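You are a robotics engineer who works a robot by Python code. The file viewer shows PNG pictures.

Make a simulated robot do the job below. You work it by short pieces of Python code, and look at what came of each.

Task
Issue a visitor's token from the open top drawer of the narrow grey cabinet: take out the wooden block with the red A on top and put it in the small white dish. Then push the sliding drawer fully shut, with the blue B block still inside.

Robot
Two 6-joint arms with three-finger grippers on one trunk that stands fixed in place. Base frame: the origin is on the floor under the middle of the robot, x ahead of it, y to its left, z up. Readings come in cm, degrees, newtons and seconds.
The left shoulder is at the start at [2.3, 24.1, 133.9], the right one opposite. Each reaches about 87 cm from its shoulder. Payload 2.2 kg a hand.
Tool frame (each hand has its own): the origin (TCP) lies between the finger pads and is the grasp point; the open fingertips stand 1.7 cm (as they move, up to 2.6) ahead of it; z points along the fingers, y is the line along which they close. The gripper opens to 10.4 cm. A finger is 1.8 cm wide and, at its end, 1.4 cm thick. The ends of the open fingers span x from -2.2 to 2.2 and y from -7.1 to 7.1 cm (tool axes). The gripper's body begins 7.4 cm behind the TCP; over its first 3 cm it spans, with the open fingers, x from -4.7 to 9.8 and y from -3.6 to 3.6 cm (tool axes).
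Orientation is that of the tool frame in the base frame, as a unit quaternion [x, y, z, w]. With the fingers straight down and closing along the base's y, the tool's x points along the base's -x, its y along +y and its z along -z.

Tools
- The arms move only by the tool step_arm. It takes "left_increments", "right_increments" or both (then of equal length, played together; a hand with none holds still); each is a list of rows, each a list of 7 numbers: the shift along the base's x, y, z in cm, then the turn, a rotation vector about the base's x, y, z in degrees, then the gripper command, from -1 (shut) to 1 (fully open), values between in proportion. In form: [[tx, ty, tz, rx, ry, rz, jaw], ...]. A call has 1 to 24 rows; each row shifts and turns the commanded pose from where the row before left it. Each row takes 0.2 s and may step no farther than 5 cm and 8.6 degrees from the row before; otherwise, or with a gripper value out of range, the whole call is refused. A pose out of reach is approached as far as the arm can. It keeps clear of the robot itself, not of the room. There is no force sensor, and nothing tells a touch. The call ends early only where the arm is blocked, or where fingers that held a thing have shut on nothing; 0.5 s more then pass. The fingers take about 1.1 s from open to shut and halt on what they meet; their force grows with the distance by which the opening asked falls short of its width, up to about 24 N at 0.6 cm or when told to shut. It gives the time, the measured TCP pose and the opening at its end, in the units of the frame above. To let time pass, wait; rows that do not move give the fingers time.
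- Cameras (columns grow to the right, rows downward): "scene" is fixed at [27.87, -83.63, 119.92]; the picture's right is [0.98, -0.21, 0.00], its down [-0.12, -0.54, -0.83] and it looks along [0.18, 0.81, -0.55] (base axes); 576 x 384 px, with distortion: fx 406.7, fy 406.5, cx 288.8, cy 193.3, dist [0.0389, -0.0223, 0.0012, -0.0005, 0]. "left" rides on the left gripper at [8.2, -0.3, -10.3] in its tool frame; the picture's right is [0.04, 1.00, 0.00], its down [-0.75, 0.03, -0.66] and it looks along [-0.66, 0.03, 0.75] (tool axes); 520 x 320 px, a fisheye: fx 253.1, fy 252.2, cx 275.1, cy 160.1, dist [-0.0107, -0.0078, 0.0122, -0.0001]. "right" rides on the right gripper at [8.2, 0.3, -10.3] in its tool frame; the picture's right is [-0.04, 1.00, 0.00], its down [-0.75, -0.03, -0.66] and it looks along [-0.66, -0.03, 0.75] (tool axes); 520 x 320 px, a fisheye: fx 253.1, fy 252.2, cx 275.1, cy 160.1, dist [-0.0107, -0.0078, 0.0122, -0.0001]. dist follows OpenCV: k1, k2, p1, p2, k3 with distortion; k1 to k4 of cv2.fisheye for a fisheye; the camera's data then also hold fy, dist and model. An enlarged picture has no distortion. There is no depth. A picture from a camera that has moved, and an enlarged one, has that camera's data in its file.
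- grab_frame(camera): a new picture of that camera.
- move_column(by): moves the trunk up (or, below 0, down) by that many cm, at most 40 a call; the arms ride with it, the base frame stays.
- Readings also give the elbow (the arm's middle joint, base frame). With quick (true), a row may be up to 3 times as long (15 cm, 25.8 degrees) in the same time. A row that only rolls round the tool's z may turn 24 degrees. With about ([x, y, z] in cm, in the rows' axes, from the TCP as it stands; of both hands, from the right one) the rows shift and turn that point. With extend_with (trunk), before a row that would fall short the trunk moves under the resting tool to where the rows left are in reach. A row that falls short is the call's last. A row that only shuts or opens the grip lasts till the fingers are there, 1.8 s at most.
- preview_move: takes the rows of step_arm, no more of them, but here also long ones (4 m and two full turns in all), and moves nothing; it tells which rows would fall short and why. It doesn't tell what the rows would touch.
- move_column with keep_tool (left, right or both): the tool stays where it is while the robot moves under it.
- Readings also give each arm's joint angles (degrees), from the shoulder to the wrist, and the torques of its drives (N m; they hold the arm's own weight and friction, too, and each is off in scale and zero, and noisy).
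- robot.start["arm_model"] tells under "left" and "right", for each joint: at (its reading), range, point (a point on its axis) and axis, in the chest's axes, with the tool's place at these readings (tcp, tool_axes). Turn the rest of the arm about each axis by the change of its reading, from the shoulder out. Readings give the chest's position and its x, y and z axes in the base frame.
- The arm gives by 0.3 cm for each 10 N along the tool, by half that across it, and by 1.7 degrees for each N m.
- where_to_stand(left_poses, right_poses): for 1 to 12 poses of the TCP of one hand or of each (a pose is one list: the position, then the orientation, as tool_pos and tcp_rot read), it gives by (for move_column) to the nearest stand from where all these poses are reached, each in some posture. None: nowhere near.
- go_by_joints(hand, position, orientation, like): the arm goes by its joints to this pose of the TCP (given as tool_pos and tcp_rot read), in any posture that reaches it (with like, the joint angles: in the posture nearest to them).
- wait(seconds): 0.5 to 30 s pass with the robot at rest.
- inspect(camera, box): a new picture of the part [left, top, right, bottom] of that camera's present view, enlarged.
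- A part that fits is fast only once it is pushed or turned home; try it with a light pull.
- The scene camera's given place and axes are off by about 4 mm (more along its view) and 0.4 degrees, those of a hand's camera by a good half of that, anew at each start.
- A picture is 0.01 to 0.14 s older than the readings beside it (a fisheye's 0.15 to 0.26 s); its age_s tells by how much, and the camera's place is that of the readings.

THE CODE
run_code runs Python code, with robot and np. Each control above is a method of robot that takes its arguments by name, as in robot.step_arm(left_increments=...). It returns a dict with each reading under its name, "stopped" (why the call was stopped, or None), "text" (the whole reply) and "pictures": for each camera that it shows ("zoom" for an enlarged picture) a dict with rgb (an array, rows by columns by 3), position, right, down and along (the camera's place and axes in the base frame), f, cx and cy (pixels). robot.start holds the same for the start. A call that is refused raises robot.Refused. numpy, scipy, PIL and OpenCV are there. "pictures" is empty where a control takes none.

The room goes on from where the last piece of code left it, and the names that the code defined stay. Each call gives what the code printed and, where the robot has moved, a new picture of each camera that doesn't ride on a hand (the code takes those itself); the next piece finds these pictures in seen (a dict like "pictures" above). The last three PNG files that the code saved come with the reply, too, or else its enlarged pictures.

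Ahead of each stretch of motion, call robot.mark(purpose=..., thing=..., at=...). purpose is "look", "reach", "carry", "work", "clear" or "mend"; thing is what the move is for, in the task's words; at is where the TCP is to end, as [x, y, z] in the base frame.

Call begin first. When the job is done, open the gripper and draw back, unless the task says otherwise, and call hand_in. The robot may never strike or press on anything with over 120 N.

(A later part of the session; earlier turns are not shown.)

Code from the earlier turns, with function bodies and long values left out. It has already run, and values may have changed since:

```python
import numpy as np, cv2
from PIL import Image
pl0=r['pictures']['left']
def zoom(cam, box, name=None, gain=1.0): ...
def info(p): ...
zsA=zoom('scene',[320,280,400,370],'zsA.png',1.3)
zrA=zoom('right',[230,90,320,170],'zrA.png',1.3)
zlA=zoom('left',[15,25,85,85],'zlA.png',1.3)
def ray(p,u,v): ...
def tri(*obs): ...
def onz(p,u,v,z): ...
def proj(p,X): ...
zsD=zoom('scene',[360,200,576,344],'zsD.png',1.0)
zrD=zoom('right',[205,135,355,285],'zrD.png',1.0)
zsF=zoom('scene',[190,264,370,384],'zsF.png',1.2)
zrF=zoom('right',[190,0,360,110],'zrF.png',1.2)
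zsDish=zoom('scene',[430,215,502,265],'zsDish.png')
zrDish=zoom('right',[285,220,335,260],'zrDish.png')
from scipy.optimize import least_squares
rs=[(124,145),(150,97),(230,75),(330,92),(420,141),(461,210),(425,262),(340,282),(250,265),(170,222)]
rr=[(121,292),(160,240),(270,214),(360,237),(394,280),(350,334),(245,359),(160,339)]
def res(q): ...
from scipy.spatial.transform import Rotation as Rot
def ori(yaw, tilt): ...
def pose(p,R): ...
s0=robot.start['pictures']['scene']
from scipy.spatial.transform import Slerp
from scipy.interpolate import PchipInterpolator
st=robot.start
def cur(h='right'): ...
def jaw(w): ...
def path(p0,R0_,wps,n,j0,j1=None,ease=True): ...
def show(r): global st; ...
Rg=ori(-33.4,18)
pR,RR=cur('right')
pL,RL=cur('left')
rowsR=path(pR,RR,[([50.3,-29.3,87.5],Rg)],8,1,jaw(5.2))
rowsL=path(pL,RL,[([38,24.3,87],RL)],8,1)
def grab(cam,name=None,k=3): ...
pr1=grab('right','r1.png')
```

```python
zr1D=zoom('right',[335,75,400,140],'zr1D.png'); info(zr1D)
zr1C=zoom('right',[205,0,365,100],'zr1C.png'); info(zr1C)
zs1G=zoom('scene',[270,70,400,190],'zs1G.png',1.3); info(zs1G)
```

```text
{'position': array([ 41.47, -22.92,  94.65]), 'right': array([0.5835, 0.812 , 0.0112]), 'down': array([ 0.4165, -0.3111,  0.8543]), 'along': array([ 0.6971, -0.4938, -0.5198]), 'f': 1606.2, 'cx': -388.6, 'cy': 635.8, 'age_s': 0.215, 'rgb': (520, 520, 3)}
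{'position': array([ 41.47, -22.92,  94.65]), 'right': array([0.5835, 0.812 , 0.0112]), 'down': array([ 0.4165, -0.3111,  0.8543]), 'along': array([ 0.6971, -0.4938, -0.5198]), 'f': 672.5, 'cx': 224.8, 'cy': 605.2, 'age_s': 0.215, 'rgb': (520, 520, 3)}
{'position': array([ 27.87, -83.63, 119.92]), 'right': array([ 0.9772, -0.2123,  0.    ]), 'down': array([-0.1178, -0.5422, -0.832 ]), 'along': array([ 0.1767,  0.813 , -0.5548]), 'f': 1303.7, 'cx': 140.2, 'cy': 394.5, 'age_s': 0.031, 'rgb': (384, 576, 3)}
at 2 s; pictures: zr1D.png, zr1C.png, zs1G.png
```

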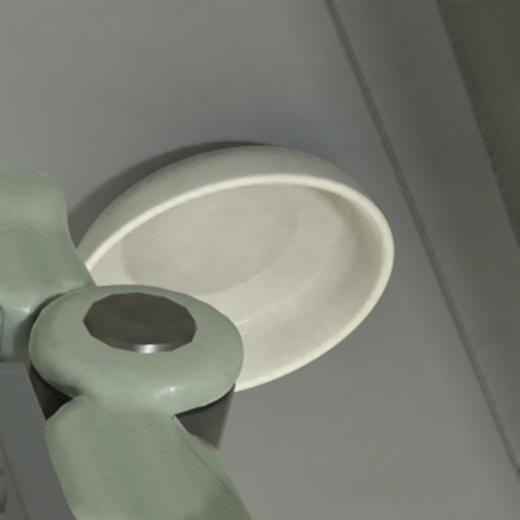

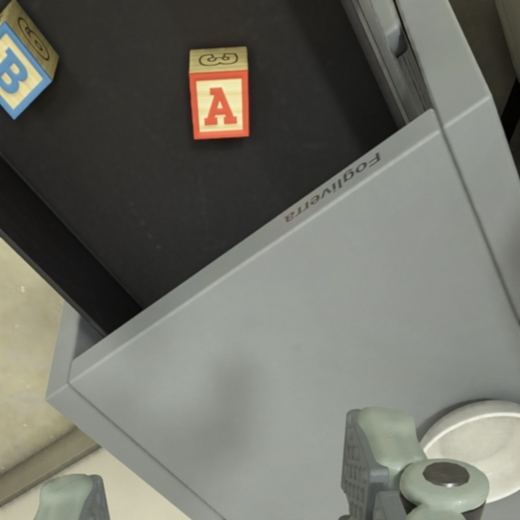

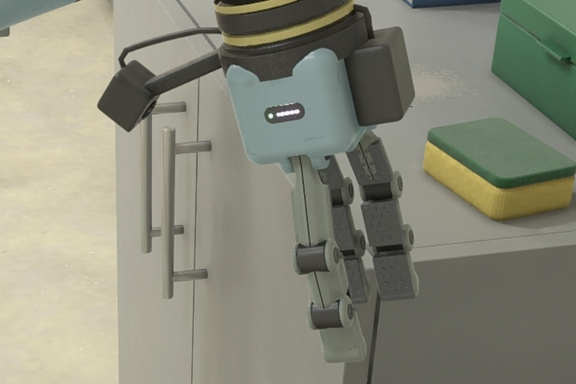

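```python
for a,b,c in [((287,81),(409,361),(248,70)),((348,97),(366,414),(249,137)),((336,143),(302,382),(193,139)),((272,126),(344,330),(189,73))]:
    print('A',tri((zrA,*b),(zr1C,*c)),tri((zsA,*a),(zr1C,*c)))
print('cab L',tri((zrD,438,161),(zr1C,442,127)),tri((zsD,33,124),(zr1C,442,127)))
print('cab R',tri((zrD,81,169),(zr1C,69,382)),tri((zsD,175,373),(zr1C,69,382)))
show(robot.move_column(by=-23))
pr2=grab('right','r2.png')
uv=proj(pr2,[54.73,-31.98,53.5]);print(uv)
zr2A=zoom('right',[int(uv[0]-60),max(0,int(uv[1]-55)),int(uv[0]+60),int(uv[1]+65)],'zr2A.png'); info(zr2A)
```

```text
A (array([ 54.52, -30.2 ,  53.72]), [0.19, 0.19]) (array([ 54.32, -30.13,  55.13]), [0.13, 0.13])
A (array([ 57.02, -31.83,  53.85]), [0.19, 0.19]) (array([ 56.78, -31.73,  55.18]), [0.14, 0.14])
A (array([ 55.29, -34.34,  53.89]), [0.2, 0.2]) (array([ 55.16, -34.18,  55.18]), [0.17, 0.17])
A (array([ 52.84, -32.69,  53.85]), [0.17, 0.17]) (array([ 52.7 , -32.55,  55.12]), [0.11, 0.11])
cab L (array([ 58.88, -23.11,  61.28]), [0.15, 0.15]) (array([ 58.59, -23.22,  62.59]), [0.27, 0.27])
cab R (array([ 58.94, -46.78,  61.17]), [0.17, 0.17]) (array([ 58.85, -46.44,  61.98]), [0.18, 0.18])
time: 5.3
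left_tool_pos: [37.97, 24.1, 64.04]
left_tcp_rot: [0.0, 1.0, 0.0, -0.001]
left_width: 10.4
left_joint angles: [5.5, 0.0, 0.0, 113.4, -0.1, -112.0, -0.1]
left_joint torques: [9.57, -2.61, 1.39, 8.99, -0.17, 0.12, 0.17]
left_elbow: [7.59, 24.25, 76.31]
right_tool_pos: [50.22, -29.26, 64.55]
right_tcp_rot: [0.284, 0.946, -0.044, 0.148]
right_width: 5.16
right_joint angles: [16.6, 2.7, 0.0, 99.1, -7.1, -93.9, 32.0]
right_joint torques: [12.67, 1.45, -0.04, 8.19, -0.31, 0.61, 0.2]
right_elbow: [13.81, -25.67, 77.31]
trunk travel left (down, up): [-30.1, 44.1]
chest position: [3.07, 0.02, 110.8]
chest axes: [[0.993, 0.0, -0.1183], [0.0, 1.0, 0.0], [0.1183, 0.0, 0.993]]
[276.93908773  83.9527898 ]
{'position': array([ 41.43, -22.91,  71.72]), 'right': array([0.5828, 0.8125, 0.0114]), 'down': array([ 0.4157, -0.3101,  0.855 ]), 'along': array([ 0.6982, -0.4937, -0.5184]), 'f': 952.5, 'cx': 255.9, 'cy': 565.5, 'age_s': 0.226, 'rgb': (520, 520, 3)}
at 5 s; pictures: scene, r2.png, zr2A.png
```

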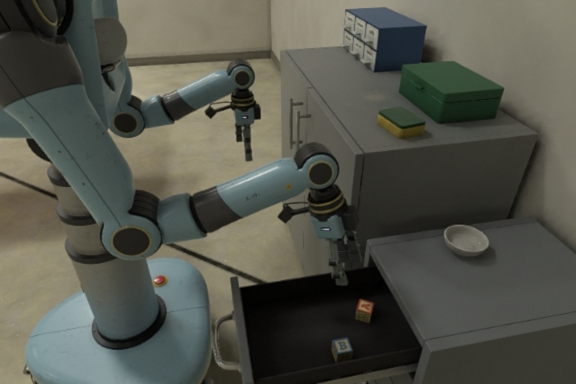

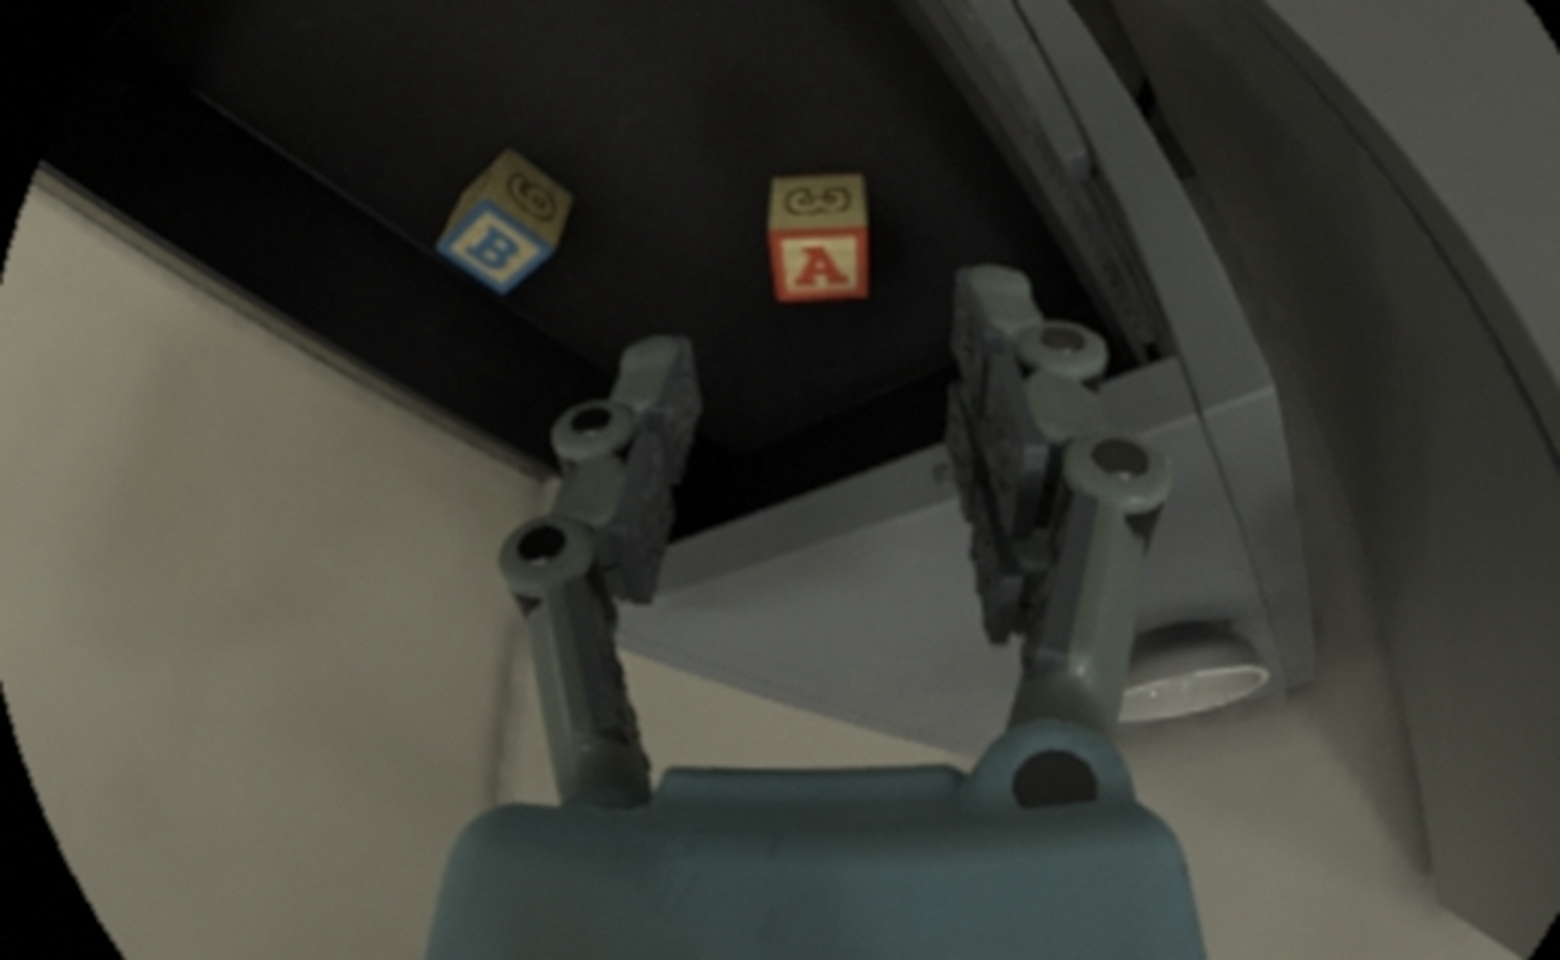

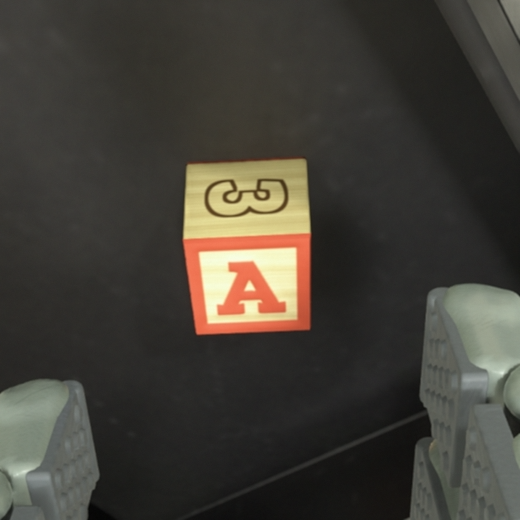

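```python
tracks={
'A1':[(zsA,287,81),(zrA,409,361),(zr1C,248,70),(zr2A,311,233)],
'A2':[(zsA,348,97),(zrA,366,414),(zr1C,249,137),(zr2A,310.5,330)],
'A3':[(zsA,336,143),(zrA,302,382),(zr1C,193,139),(zr2A,196,334.5)],
'A4':[(zsA,272,126),(zrA,344,330),(zr1C,189,73),(zr2A,182.5,239)],
'A4b':[(zsA,267,166),(zrA,341,286),(zr1C,190,49),(zr2A,187,163)],
'B2':[(zsA,234,245),(zrA,181,249),(zr1C,52,80)],
'B3':[(zsA,257,302),(zrA,98,251),(zr1C,14,119)],
'B1':[(zsA,169,257),(zrA,175,176)],
'cabLo':[(zsD,23,106),(zrD,471,160),(zr1C,492,96),(pr2,1274/3-.33,384/3-.33)],
'cabLi':[(zsD,33,124),(zrD,438,161),(zr1C,442,127),(pr2,1199/3-.33,409/3-.33)],
'cabRi':[(zsD,175,373),(zrD,81,169),(zr1C,69,382)],
'hL':[(zsF,139,166),(zrF,352,187)],'hR':[(zsF,160,324),(zrF,161,197)],'hM':[(zsF,79,250),(zrF,252,107)],
'fL':[(zsF,128,43),(zrF,477,205)],'wallL':[(zsF,159,76),(zrF,441,238)],
}
def isscene(p): return abs(p['position'][1]+83.63)<.01
def corr(p,e):
    q=dict(p);M=np.array([p['right'],p['down'],p['along']]).T
    M2=M@Rot.from_rotvec(e[3:],degrees=True).as_matrix()
    q['position']=p['position']+M@e[:3];q['right'],q['down'],q['along']=M2.T;return q
def ba(tracks):
    names=list(tracks);keys=sorted({tuple(p['position']) for t in tracks.values() for p,_,_ in t if not isscene(p)})
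    n0=12+6*len(keys)
    x0=np.r_[np.zeros(n0),np.concatenate([tri(*tracks[n])[0] for n in names])]
    def fres(x):
        out=list(x[:6]/[.3,.3,.5,.3,.3,.3])+list(x[6:12]/[.18,.18,.25,.18,.18,.18])+list(x[12:n0]/np.tile([.05,.05,.05,.1,.1,.1],len(keys)))
        for i,n in enumerate(names):
            X=x[n0+3*i:n0+3*i+3]
            for p,u,v in tracks[n]:
                if isscene(p): e=x[:6]
                else: k=keys.index(tuple(p['position']));e=x[6:12]+x[12+6*k:18+6*k]
                out+=list((proj(corr(p,e),X)-[u,v])/(1.0 if n[0] in 'AB' else 2.0))
        return np.array(out)
    f=least_squares(fres,x0,loss='soft_l1')
    print('scene',f.x[:6].round(2),'hand',f.x[6:12].round(2),'cost',f.cost)
    P={n:f.x[n0+3*i:n0+3*i+3].round(2) for i,n in enumerate(names)}
    return f.x[:6],f.x[6:12],P
eS,eH,P=ba(tracks)
for k,v in P.items(): print(k,v)
print(np.mean([P['A%d'%i] for i in (1,2,3,4)],0))
for i in (1,2,3,4): print(tri(*tracks['A%d'%i][1:]))
zs2G=zoom('scene',[300,220,400,330],'zs2G.png',1.3); info(zs2G)
```

```text
scene [-0.04  0.18 -0.06 -0.61 -0.09  0.21] hand [ 0.02 -0.02 -0.33  0.09 -0.18 -0.04] cost 10.003053699318396
A1 [ 54.31 -30.29  53.61]
A2 [ 56.81 -31.94  53.73]
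A3 [ 55.14 -34.44  53.75]
A4 [ 52.62 -32.79  53.69]
A4b [ 52.64 -32.79  50.82]
B2 [ 48.73 -38.66  53.73]
B3 [ 48.71 -41.64  53.77]
B1 [ 45.75 -38.64  53.73]
cabLo [ 58.9  -20.94  61.02]
cabLi [ 58.83 -23.12  61.  ]
cabRi [ 58.75 -46.97  61.1 ]
hL [ 28.13 -29.62  54.5 ]
hR [ 28.16 -40.71  54.68]
hM [ 24.13 -35.21  54.94]
fL [ 28.42 -23.56  59.  ]
wallL [ 30.3  -24.76  56.94]
[ 54.72  -32.365  53.695]
(array([ 54.41, -30.25,  53.83]), [0.2, 0.2, 0.14])
(array([ 56.91, -31.87,  53.93]), [0.2, 0.21, 0.15])
(array([ 55.21, -34.35,  53.96]), [0.21, 0.21, 0.08])
(array([ 52.73, -32.71,  53.94]), [0.17, 0.2, 0.13])
{'position': array([ 27.87, -83.63, 119.92]), 'right': array([ 0.9772, -0.2123,  0.    ]), 'down': array([-0.1178, -0.5422, -0.832 ]), 'along': array([ 0.1767,  0.813 , -0.5548]), 'f': 1426.8, 'cx': 73.8, 'cy': -93.5, 'age_s': 0.042, 'rgb': (384, 576, 3)}
at 5 s; pictures: zs2G.png
```

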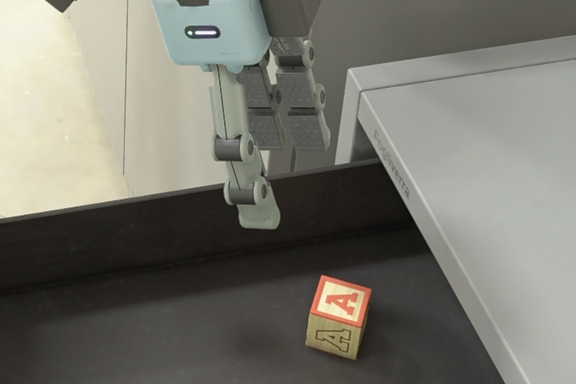

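```python
def toolhit(p,u,v,axis,val):
    pp,R=cur();o,d=ray(p,u,v);o=R.inv().apply(o-pp);d=R.inv().apply(d)
    return (o+d*(val-o[axis])/d[axis]).round(2)
c=corr(zs2G,eS)
for uv in [(289,148),(326,150),(279,150),(257,148)]: print(toolhit(c,*uv,1,2.6),toolhit(zs2G,*uv,1,2.6))
c=corr(zr2A,eH)
print(toolhit(c,430,291,0,2.2),toolhit(zr2A,430,291,0,2.2),toolhit(c,80,383,0,0.9),toolhit(zr2A,80,383,0,0.9))
c=corr(pr2,eH)
for uv in[(1025,275),(1107,355),(1170,475)]: print(toolhit(c,uv[0]/3-.33,uv[1]/3-.33,0,2.3))
Ac=np.array([54.75,-32.35,53.75])
Rg=ori(-33.6,18)
tip=Ac+[0,0,-1.6]+Rg.apply([-0.15,0,0])*[1,1,0]
G=tip-Rg.apply([0,0,2.55]);print('G',G)
for n,q in dict(tipF=[-2.2,4.1,2.5],tipR=[2.2,4.1,2.5],kn1=[-2.5,4.6,0],kn2=[-2.5,4.8,-3.3],palm=[-2.5,3.6,-7.4],box=[-4.7,2.5,-7.4],cam=[9.8,1.8,-8.5]).items(): print(n,(G+Rg.apply(q)).round(1))
pR,RR=cur()
rows=path(pR,RR,[(G+Rg.apply([0.4,0,-4]),Rg),(G,Rg)],8,jaw(5.2),jaw(4.6))
print(np.round(rows,2));print(robot.preview_move(right_increments=rows)['text'])
```

```text
[-0.16  2.6   2.83] [-0.7   2.6   1.38]
[-2.34  2.6   2.94] [-2.85  2.6   1.48]
[0.49 2.6  3.  ] [-0.07  2.6   1.53]
[1.8  2.6  2.88] [1.23 2.6  1.41]
[2.2  2.71 2.73] [2.2  2.63 2.42] [ 0.9  -2.62  2.71] [ 0.9  -2.5   2.49]
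[2.3  3.9  2.37]
[ 2.3   4.62 -0.52]
[ 2.3   4.64 -3.44]
G [ 54.21248689 -31.99287714  54.57519412]
tipF [ 58.9 -30.2  52.9]
tipR [ 55.4 -27.8  51.5]
kn1 [ 58.7 -29.5  55.3]
kn2 [ 58.  -28.7  58.5]
palm [ 56.3 -29.   62.4]
box [ 57.4 -31.1  63.1]
cam [ 45.3 -23.9  59.6]
[[ 0.31 -0.22 -0.69 -0.02 -0.02 -0.02 -0.01]
 [ 0.5  -0.36 -1.14 -0.03 -0.03 -0.03 -0.03]
 [ 0.62 -0.43 -1.45 -0.04 -0.04 -0.04 -0.04]
 [ 0.66 -0.46 -1.62 -0.04 -0.04 -0.05 -0.06]
 [ 0.64 -0.44 -1.63 -0.04 -0.04 -0.04 -0.07]
 [ 0.56 -0.38 -1.5   0.    0.    0.   -0.09]
 [ 0.43 -0.28 -1.2   0.    0.    0.   -0.1 ]
 [ 0.26 -0.17 -0.74  0.    0.    0.   -0.12]]
every row is in reach
at 5 s; pictures: scene
```

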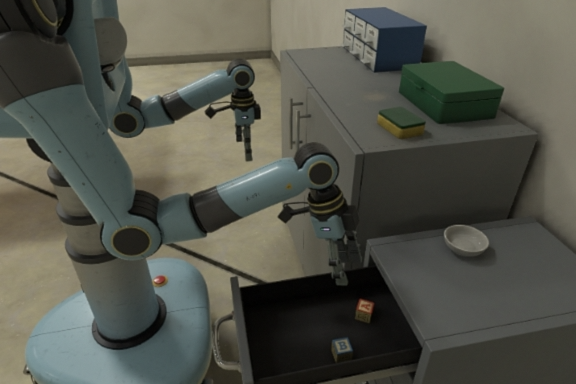

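```python
G=G+[0,0,0.08]
rows=path(pR,RR,[(G+Rg.apply([0.4,0,-4]),Rg),(G,Rg)],8,jaw(5.2),jaw(4.6))
robot.mark(purpose='reach',thing='wooden block with the red A',at=[float(x) for x in G.round(1)])
show(robot.step_arm(right_increments=rows))
pr3=grab('right','r3.png',2)
zs3G=zoom('scene',[320,250,410,340],'zs3G.png',1.3)
```

```text
time: 7.2
left_tool_pos: [37.76, 24.05, 64.09]
left_tcp_rot: [0.0, 1.0, -0.001, -0.001]
left_width: 10.4
left_joint angles: [5.5, 0.0, 0.0, 113.1, 0.0, -111.8, 0.0]
left_joint torques: [9.38, -2.37, 1.36, 8.82, -0.12, 0.12, 0.18]
left_elbow: [7.59, 24.25, 76.31]
right_tool_pos: [54.24, -32.13, 54.71]
right_tcp_rot: [0.285, 0.946, -0.046, 0.149]
right_width: 4.51
right_joint angles: [22.5, 5.2, 0.0, 72.9, -4.9, -73.6, 33.6]
right_joint torques: [13.95, 2.81, -0.16, 8.49, -0.21, 0.61, 0.18]
right_elbow: [17.15, -27.27, 78.5]
right joints allow a turn about the tool's z of: [130.0, -200.0]
trunk travel left (down, up): [-30.1, 44.1]
chest position: [3.02, -0.09, 110.83]
chest axes: [[0.9931, 0.0, -0.1176], [0.0, 1.0, 0.0], [0.1176, 0.0, 0.9931]]
at 7 s; pictures: scene, r3.png, zs3G.png
```

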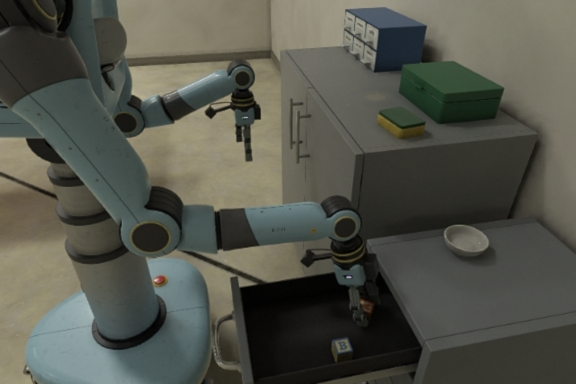

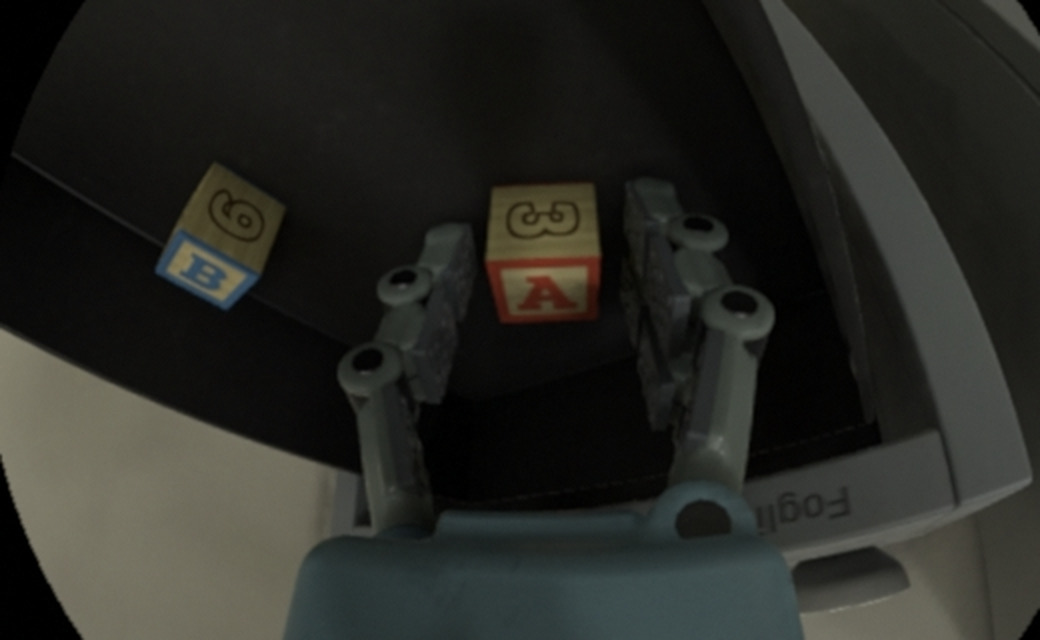

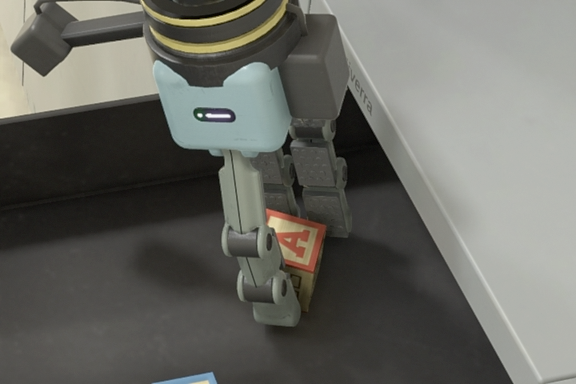

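```python
for n,uv in dict(A1=(602,256),A2=(598,320),A3=(500,323),A4=(485,261),A4b=(492,187)).items():
    tracks[n].append((pr3,uv[0]/2-.25,uv[1]/2-.25))
eS,eH,P=ba(tracks)
print(np.mean([P['A%d'%i] for i in (1,2,3,4)],0),P)
show(robot.step_arm(right_increments=[[0,0,0,0,0,0,-1]]))
pr4=grab('right','r4.png',2)
zs4G=zoom('scene',[335,275,395,335],'zs4G.png',1.3)
r1=[(86,262),(150,210),(270,173),(350,186),(394,250),(370,310),(310,361),(250,387)]
def res(q):
    out=[]
    for p,pts in((corr(zsDish,eS),rs),(corr(zrDish,eH),rr),(corr(zr1D,eH),r1)):
        for u,v in pts:
            o,d=ray(p,u,v);X=o+d*(q[2]-o[2])/d[2]
            out.append(np.hypot(X[0]-q[0],X[1]-q[1])-q[3])
    return out
f=least_squares(res,[78,-27,65,5]);print(f.x,np.round(f.fun,2))
```

```text
scene [-0.01  0.18  0.21 -0.55 -0.08  0.18] hand [-0.02  0.03 -0.25 -0.04 -0.31 -0.09] cost 14.414000225728316
[ 54.625  -32.5075  54.1225] {'A1': array([ 54.22, -30.45,  54.04]), 'A2': array([ 56.69, -32.09,  54.16]), 'A3': array([ 55.04, -34.56,  54.18]), 'A4': array([ 52.55, -32.93,  54.11]), 'A4b': array([ 52.57, -32.94,  51.29]), 'B2': array([ 48.69, -38.75,  54.15]), 'B3': array([ 48.67, -41.71,  54.18]), 'B1': array([ 45.73, -38.73,  54.14]), 'cabLo': array([ 58.77, -21.18,  61.36]), 'cabLi': array([ 58.7 , -23.34,  61.35]), 'cabRi': array([ 58.63, -47.  ,  61.46]), 'hL': array([ 28.25, -29.79,  54.89]), 'hR': array([ 28.28, -40.77,  55.04]), 'hM': array([ 24.28, -35.31,  55.31]), 'fL': array([ 28.53, -23.78,  59.37]), 'wallL': array([ 30.4 , -24.97,  57.33])}
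time: 8.0
left_tool_pos: [37.76, 24.05, 64.08]
left_tcp_rot: [0.0, 1.0, -0.001, -0.001]
left_width: 10.4
left_joint angles: [5.5, 0.0, 0.0, 113.0, -0.1, -111.8, -0.1]
left_joint torques: [9.24, -2.69, 1.41, 9.16, -0.2, 0.12, 0.15]
left_elbow: [7.59, 24.25, 76.31]
right_tool_pos: [54.23, -32.1, 54.74]
right_tcp_rot: [0.285, 0.946, -0.046, 0.15]
right_width: 3.09
right_joint angles: [22.4, 5.1, 0.0, 73.0, -5.1, -73.5, 33.6]
right_joint torques: [13.24, 2.94, -0.21, 7.06, -0.25, 0.63, 0.18]
right_elbow: [17.15, -27.27, 78.5]
right joints allow a turn about the tool's z of: [130.0, -200.0]
trunk travel left (down, up): [-30.1, 44.1]
chest position: [3.0, -0.08, 110.83]
chest axes: [[0.9931, 0.0, -0.1174], [0.0, 1.0, -0.0001], [0.1174, 0.0001, 0.9931]]
[ 77.23483903 -28.14147568  64.4859586    4.26422982] [ 0.04  0.   -0.04 -0.11 -0.06 -0.02 -0.07  0.07  0.11  0.12 -0.09 -0.03
  0.05 -0.03  0.08  0.05  0.09 -0.13 -0.04 -0.1  -0.05 -0.05 -0.05  0.
  0.1   0.16]
at 8 s; pictures: scene, r4.png, zs4G.png
```

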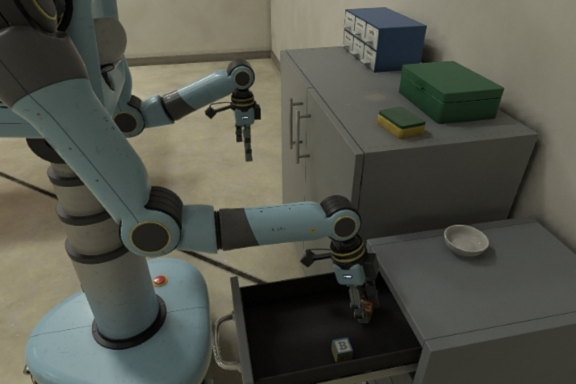

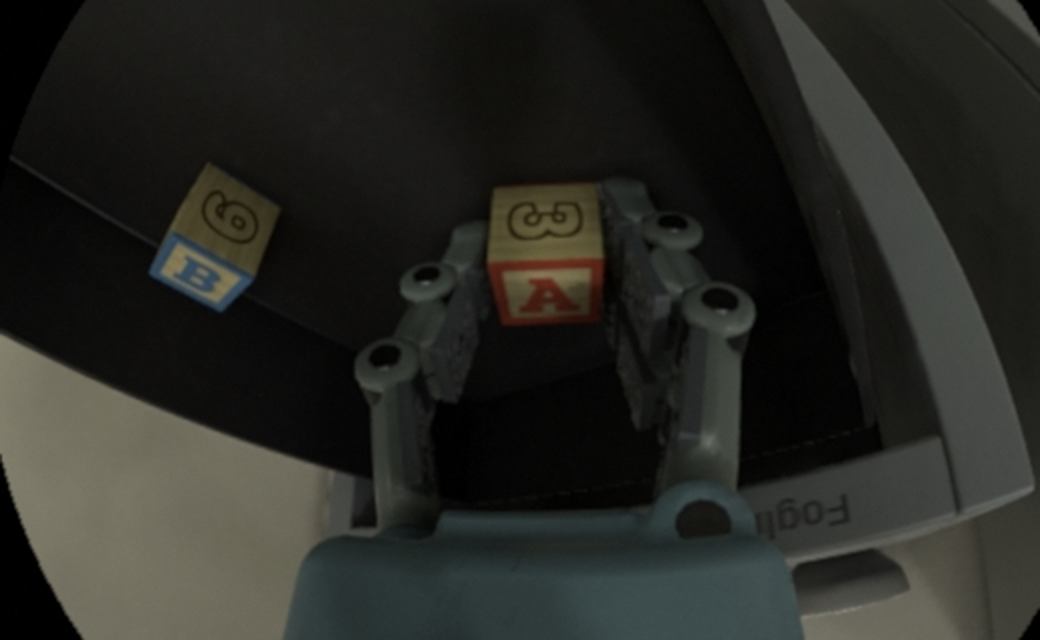

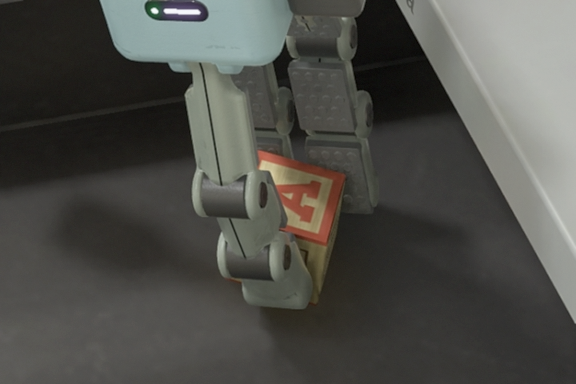

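```python
for n in ('A1','A2','A3','A4','A4b'): tracks[n].pop()
for n,uv in dict(B1=(256,274),B2=(219,313),B3=(150,273),cabLo=(1034,486),cabLi=(957,514)).items():
    tracks[n].append((pr4,uv[0]/2-.25,uv[1]/2-.25))
for n,uv in dict(B1=(555,247),B2=(502,295),B3=(436,247)).items():
    tracks[n].append((pr2,uv[0]/3-.33,uv[1]/3-.33))
eS,eH,P=ba(tracks)
print(np.mean([P['A%d'%i] for i in (1,2,3,4)],0),P)
f=least_squares(res,[78,-27,65,5]);print(f.x,np.round(f.fun,2))
D=f.x
# dish floor edge seen in the scene picture
c=corr(zsDish,eS)
for z in (61.5,61.8,62.1,62.4):
    Q=np.array([onz(c,u,v,z) for u,v in [(240,181),(290,188),(335,215),(360,250),(356,268)]])
    print(z,np.hypot(Q[:,0]-D[0],Q[:,1]-D[1]).round(2))
c=corr(zr1D,eH)
for z in (61.5,61.8,62.1,62.4):
    Q=np.array([onz(c,u,v,z) for u,v in [(122,255),(140,283),(200,294),(255,277),(296,228)]])
    print(z,np.hypot(Q[:,0]-D[0],Q[:,1]-D[1]).round(2))
zr4D=zoom('right',[380,255,470,320],'zr4D.png',1.3);info(zr4D)
zr4A=zoom('right',[220,75,330,185],'zr4A.png',1.3);info(zr4A)
```

```text
scene [-0.06  0.13  0.48 -0.58 -0.01  0.28] hand [-0.16  0.11 -0.17 -0.03 -0.31 -0.12] cost 256.81776407512626
[ 54.525  -32.6275  54.37  ] {'A1': array([ 54.11, -30.59,  54.29]), 'A2': array([ 56.58, -32.21,  54.41]), 'A3': array([ 54.95, -34.67,  54.41]), 'A4': array([ 52.46, -33.04,  54.37]), 'A4b': array([ 52.48, -33.06,  51.56]), 'B2': array([ 48.46, -38.89,  54.76]), 'B3': array([ 48.57, -41.78,  54.48]), 'B1': array([ 45.75, -38.82,  54.39]), 'cabLo': array([ 58.68, -21.35,  61.51]), 'cabLi': array([ 58.58, -23.51,  61.54]), 'cabRi': array([ 58.49, -47.03,  61.69]), 'hL': array([ 28.3 , -29.97,  55.28]), 'hR': array([ 28.33, -40.86,  55.42]), 'hM': array([ 24.37, -35.45,  55.71]), 'fL': array([ 28.58, -24.02,  59.72]), 'wallL': array([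 30.43, -25.2 ,  57.7 ])}
[ 77.05824598 -28.29735666  64.6310446    4.24237035] [ 0.06  0.01 -0.06 -0.14 -0.1  -0.04 -0.07  0.08  0.13  0.14 -0.09 -0.03
  0.05 -0.03  0.08  0.04  0.09 -0.12 -0.06 -0.12 -0.07 -0.05 -0.04  0.03
  0.13  0.18]
61.5 [3.34 3.48 3.2  2.79 2.4 ]
61.8 [2.97 3.08 2.85 2.56 2.27]
62.1 [2.61 2.69 2.5  2.37 2.21]
62.4 [2.26 2.28 2.17 2.24 2.21]
61.5 [2.5  3.07 3.56 3.63 3.  ]
61.8 [2.39 2.82 3.21 3.29 2.77]
62.1 [2.33 2.6  2.87 2.94 2.56]
62.4 [2.32 2.4  2.52 2.6  2.38]
{'position': array([ 45.36, -25.59,  61.81]), 'right': array([0.5838, 0.8119, 0.0098]), 'down': array([ 0.4114, -0.3061,  0.8585]), 'along': array([ 0.7   , -0.4971, -0.5128]), 'f': 696.6, 'cx': -324.8, 'cy': -235.4, 'age_s': 0.226, 'rgb': (520, 520, 3)}
{'position': array([ 45.36, -25.59,  61.81]), 'right': array([0.5838, 0.8119, 0.0098]), 'down': array([ 0.4114, -0.3061,  0.8585]), 'along': array([ 0.7   , -0.4971, -0.5128]), 'f': 1128.3, 'cx': 260.4, 'cy': 404.9, 'age_s': 0.226, 'rgb': (520, 520, 3)}
at 8 s; pictures: zr4D.png, zr4A.png
```

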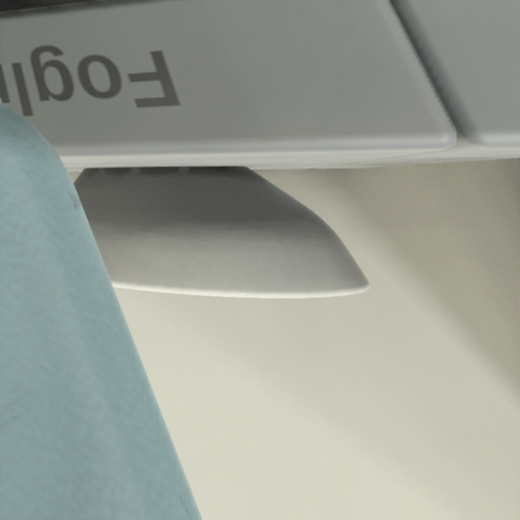

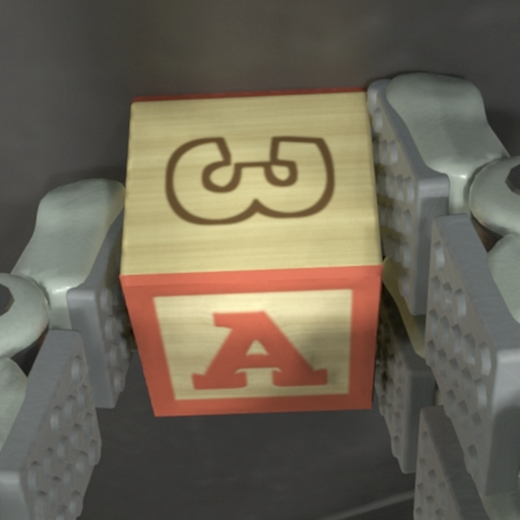

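```python
for n in ('B1','B2','B3'): tracks[n]=tracks[n][:-2]
for n in ('cabLo','cabLi'): tracks[n].pop()
tracks['cabLi'].append((zr4D,459,147))
for n,uv in dict(B2=(256,274),B3=(219,313),B1=(171,233)).items(): tracks[n].append((pr4,uv[0]/2-.25,uv[1]/2-.25))
for n,uv in dict(B2=(555,247),B3=(502,295),B1=(485,200)).items(): tracks[n].append((pr2,uv[0]/3-.33,uv[1]/3-.33))
eS,eH,P=ba(tracks)
print(np.mean([P['A%d'%i] for i in (1,2,3,4)],0),P)
f=least_squares(res,[78,-27,65,5]);print(f.x,np.round(f.fun,2));D=f.x
# block pose in the hand
def fitcube(p,obs,x0):
    def r(x):
        R=Rot.from_rotvec(x[3:],degrees=True)
        return np.concatenate([proj(p,x[:3]+R.apply(q))-uv for q,uv in obs])
    g=least_squares(r,x0);return g.x,np.abs(g.fun).max()
h=1.49
obsA=[((-h,h,h),(384,264)),((h,h,h),(372,409)),((h,-h,h),(154,417)),((-h,-h,h),(119,275)),((-h,-h,-h),(132,97)),((-h,h,-h),(367,87))]
for p in (zr4A,corr(zr4A,eH)):
    x,e=fitcube(p,obsA,[54.7,-32.4,52.5,0,0,-33]);print(x.round(2),e)
pR,RR=cur();cubeT=RR.inv().apply(x[:3]-pR);print(cubeT)
for xx,zz in ((62,72),(64,74),(66,76),(68,78),(68,84),(70,88)):
    rows=path(pR,RR,[(pR+[-2.6,1.2,8],RR),(pR+[-1.5,1.5,13.5],ori(-28,18)),([xx,-28.5,zz],ori(0,18))],14,-1)
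    print(xx,zz,robot.preview_move(right_increments=rows)['text'])
print(robot.preview_move(right_increments=[[22.7,4,11]+list((ori(0,18)*RR.inv()).as_rotvec(degrees=True))+[-1]])['text'])
```

```text
scene [-0.04  0.18  0.16 -0.56 -0.1   0.16] hand [-0.    0.01 -0.27 -0.01 -0.29 -0.11] cost 17.58258103880461
[ 54.615  -32.4625  54.05  ] {'A1': array([ 54.2 , -30.41,  53.97]), 'A2': array([ 56.68, -32.04,  54.09]), 'A3': array([ 55.04, -34.52,  54.1 ]), 'A4': array([ 52.54, -32.88,  54.04]), 'A4b': array([ 52.56, -32.89,  51.21]), 'B2': array([ 48.69, -38.7 ,  54.01]), 'B3': array([ 48.64, -41.68,  54.15]), 'B1': array([ 45.7, -38.7,  54.1]), 'cabLo': array([ 58.76, -21.12,  61.31]), 'cabLi': array([ 58.48, -23.37,  61.62]), 'cabRi': array([ 58.63, -46.96,  61.4 ]), 'hL': array([ 28.21, -29.75,  54.83]), 'hR': array([ 28.24, -40.75,  54.98]), 'hM': array([ 24.23, -35.28,  55.24]), 'fL': array([ 28.48, -23.73,  59.32]), 'wallL': array([ 30.35, -24.92,  57.26])}
[ 77.25239773 -28.08113384  64.43089549   4.26768144] [ 0.04  0.01 -0.04 -0.11 -0.06 -0.02 -0.07  0.07  0.11  0.13 -0.09 -0.03
  0.05 -0.03  0.08  0.04  0.08 -0.13 -0.04 -0.1  -0.06 -0.06 -0.06 -0.
  0.1   0.16]
[ 54.92 -32.42  52.53  -1.13  -2.62 -33.13] 1.254187894761344
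[ 54.68 -32.35  52.67  -1.37  -2.55 -33.32] 1.2541720211806933
[0.14792583 0.0435543  2.12699023]
62 72 every row is in reach
64 74 every row is in reach
66 76 every row is in reach
68 78 every row is in reach
68 84 every row is in reach
70 88 every row is in reach
right hand would fall short: row 1 (row 1: the arm is stretched; short by 5.6 cm and 8.0 degrees; the last pose is in reach with the trunk moved by -20.0 cm; with extend_with the robot looks for a place from which the rows are in reach)
at 8 s; pictures: scene
```

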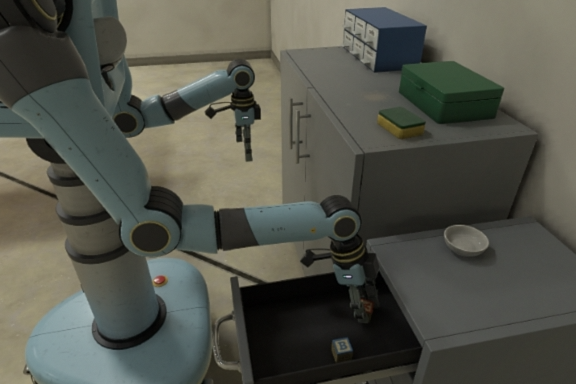

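```python
for xx,zz,t in ((69,70,18),(70,70,18),(71,70,18),(72,70,18),(72,70,21),(73,70,21)):
    rows=path(pR,RR,[(pR+[-2.0,1.2,7],RR),(pR+[-0.8,1.8,13.2],ori(-28,18)),([60,-29.4,70],ori(-15,18)),([xx,-28.3,zz],ori(0,t))],14,-1)
    print(xx,zz,t,robot.preview_move(right_increments=rows)['text'])
rows=path(pR,RR,[(pR+[-2.0,1.2,7],RR),(pR+[-0.8,1.8,13.2],ori(-28,18)),([60,-29.4,70],ori(-15,18)),([71,-28.3,70],ori(0,19))],16,-1)
p=pR.copy();R=RR
for r in rows:
    p=p+r[:3];R=Rot.from_rotvec(r[3:6],degrees=True)*R
    print(p.round(1),(p+R.apply([-2.2,3.2,2.6])).round(1),(p+R.apply(cubeT)+[2.1,0,-1.5]).round(1))
print(robot.preview_move(right_increments=rows)['text'])
```

```text
69 70 18 every row is in reach
70 70 18 every row is in reach
71 70 18 every row is in reach
72 70 18 every row is in reach
72 70 21 every row is in reach
73 70 21 every row is in reach
[ 53.7 -31.9  55.7] [ 57.9 -30.8  53.9] [ 56.3 -32.2  52.1]
[ 53.2 -31.6  57.1] [ 57.3 -30.6  55.3] [ 55.7 -31.9  53.6]
[ 52.6 -31.3  58.9] [ 56.8 -30.2  57.1] [ 55.1 -31.6  55.3]
[ 52.3 -31.   61. ] [ 56.4 -29.9  59.2] [ 54.8 -31.3  57.4]
[ 52.3 -30.7  63.4] [ 56.5 -29.6  61.6] [ 54.9 -31.   59.8]
[ 52.8 -30.5  66.2] [ 56.9 -29.2  64.4] [ 55.3 -30.7  62.6]
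[ 53.5 -30.3  68. ] [ 57.6 -28.8  66.3] [ 56.1 -30.5  64.5]
[ 55.3 -30.   69.1] [ 59.2 -28.1  67.3] [ 57.9 -30.1  65.5]
[ 58.  -29.6  69.8] [ 61.8 -27.5  68. ] [ 60.6 -29.7  66.2]
[ 60.6 -29.3  70. ] [ 64.2 -26.9  68.2] [ 63.2 -29.4  66.4]
[ 62.9 -29.1  70. ] [ 66.3 -26.5  68.2] [ 65.5 -29.1  66.4]
[ 65.  -28.8  70. ] [ 68.4 -26.1  68.2] [ 67.7 -28.9  66.4]
[ 67.  -28.7  70. ] [ 70.2 -25.7  68.2] [ 69.6 -28.7  66.4]
[ 68.7 -28.5  70. ] [ 71.8 -25.5  68.2] [ 71.3 -28.5  66.4]
[ 70.1 -28.4  70. ] [ 73.1 -25.2  68.3] [ 72.7 -28.3  66.4]
[ 71.  -28.3  70. ] [ 73.9 -25.1  68.3] [ 73.7 -28.3  66.4]
every row is in reach
at 8 s; pictures: scene
```

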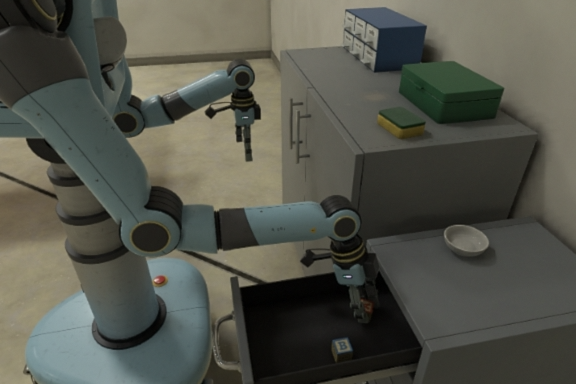

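```python
rows=path(pR,RR,[(pR+[-2.0,1.2,7],RR),(pR+[-0.8,1.8,13.2],ori(-28,18)),([60,-29.4,70],ori(-15,18)),([71,-28.3,70],ori(0,18))],16,-1)
robot.mark(purpose='carry',thing='wooden block with the red A, to the small white dish',at=[76.9,-28.3,66.2])
show(robot.step_arm(right_increments=rows))
pr5=grab('right','r5.png',2)
zs5=zoom('scene',[400,170,510,270],'zs5.png',1.0)
print(robot.preview_move(right_increments=[[6,0,-1,0,0,0,-1],[0,0,-3,0,0,0,-1]])['text'])
```

```text
time: 11.7
left_tool_pos: [37.76, 24.04, 64.07]
left_tcp_rot: [0.0, 1.0, -0.001, -0.001]
left_width: 10.4
left_joint angles: [5.5, 0.0, 0.0, 113.0, -0.1, -111.8, 0.0]
left_joint torques: [9.59, -1.61, 1.35, 9.11, -0.08, 0.05, 0.18]
left_elbow: [7.59, 24.25, 76.31]
right_tool_pos: [71.05, -28.01, 69.73]
right_tcp_rot: [0.0, 0.988, -0.002, 0.156]
right_width: 3.09
right_joint angles: [55.3, 3.9, 0.0, 46.3, 3.2, -77.0, -2.8]
right_joint torques: [22.93, 1.37, -0.2, 8.63, 0.03, 0.61, 0.2]
right_elbow: [32.71, -26.31, 90.43]
right joints allow a turn about the tool's z of: [170.0, -170.0]
trunk travel left (down, up): [-30.1, 44.1]
chest position: [3.02, -0.09, 110.83]
chest axes: [[0.9931, 0.0, -0.1177], [0.0, 1.0, 0.0], [0.1177, 0.0, 0.9931]]
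right hand would fall short: row 1, 2 (row 1: the arm is stretched; short by 2.8 cm and 0.0 degrees; the last pose is in reach with the trunk moved by -20.0 cm; with extend_with the robot looks for a place from which the rows are in reach)
at 12 s; pictures: scene, r5.png, zs5.png
```

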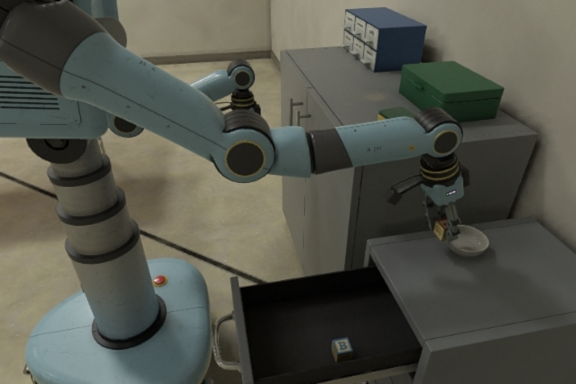

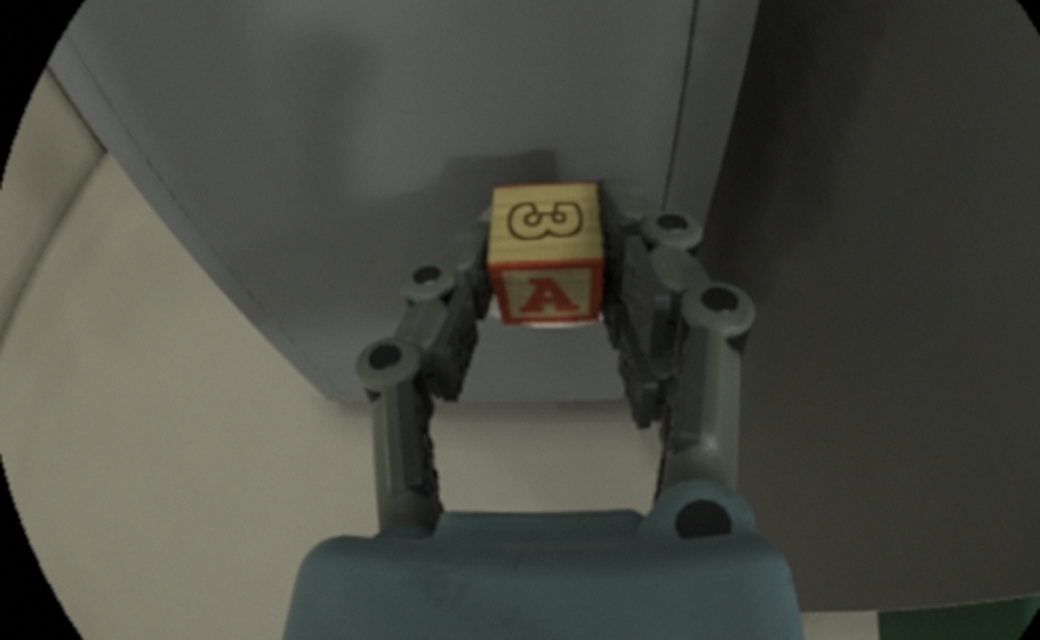

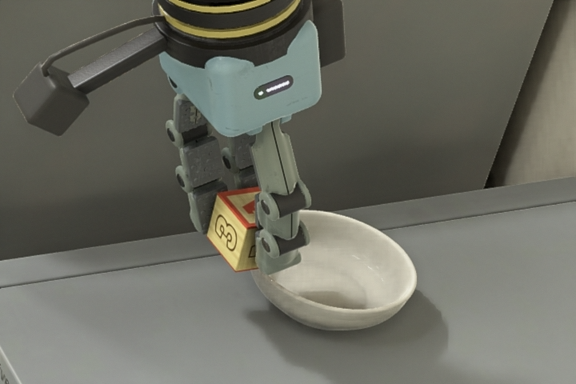

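```python
show(robot.move_column(by=-16,keep_tool='right'))
pR,RR=cur()
Rp=ori(0,16)
Cdes=np.array([D[0]+0.3,D[1]-0.2,62.25+0.5+1.5])
T=Cdes-Rp.apply(cubeT);print(T)
rows=path(pR,RR,[(T+[-1.2,0,2.9],ori(0,17)),(T+[-0.1,0,1.6],Rp),(T,Rp)],9,-1)
print(robot.preview_move(right_increments=rows)['text'])
zr6=zoom('right',[200,70,350,200],'zr6.png',1.2)
zs6=zoom('scene',[415,200,505,265],None)
im=zs6['rgb'].copy();c=corr(zs6,eS)
im=cv2.resize(im,None,fx=2,fy=2,interpolation=cv2.INTER_CUBIC)
Rc0=Rg.inv()*Rot.from_rotvec(x[3:],degrees=True)
for q in [(a,b,cc) for a in(-h,h) for b in(-h,h) for cc in(-h,h)]:
    uv=proj(c,pR+RR.apply(cubeT+Rc0.apply(q)));cv2.circle(im,tuple(int(v*2+.5) for v in uv),3,(0,255,0),-1)
for a in np.linspace(0,6.28,24):
    uv=proj(c,[D[0]+D[3]*np.cos(a),D[1]+D[3]*np.sin(a),D[2]]);cv2.circle(im,tuple(int(v*2+.5) for v in uv),2,(255,0,0),-1)
Image.fromarray(im).save('ov.png')
im=zr6['rgb'].copy();c=corr(zr6,eH)
for a in np.linspace(0,6.28,48):
    uv=proj(c,[D[0]+D[3]*np.cos(a),D[1]+D[3]*np.sin(a),D[2]]);cv2.circle(im,tuple(int(v+.5) for v in uv),1,(255,0,0),-1)
Image.fromarray(im).save('ov2.png')
```

```text
time: 15.4
left_tool_pos: [37.92, 24.13, 47.99]
left_tcp_rot: [0.0, 1.0, 0.001, -0.002]
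left_width: 10.4
left_joint angles: [8.3, 0.0, 0.0, 120.3, 0.0, -112.7, -0.1]
left_joint torques: [7.22, -2.06, 1.17, 8.96, -0.18, 0.13, 0.17]
left_elbow: [7.63, 24.16, 60.16]
right_tool_pos: [71.07, -28.01, 69.77]
right_tcp_rot: [0.0, 0.987, -0.002, 0.158]
right_width: 3.09
right_joint angles: [65.0, 5.1, 0.0, 76.5, 4.4, -107.3, -1.3]
right_joint torques: [21.39, 1.16, -0.1, 7.34, 0.05, 0.57, 0.16]
right_elbow: [37.02, -27.3, 74.35]
trunk travel left (down, up): [-14.1, 60.1]
chest position: [7.27, 0.07, 94.85]
chest axes: [[0.9603, 0.0, -0.2788], [0.0, 1.0, 0.0], [0.2788, 0.0, 0.9603]]
[ 77.1083152  -28.32468814  66.33536812]
every row is in reach
at 15 s; pictures: scene, zr6.png, ov.png, ov2.png
```

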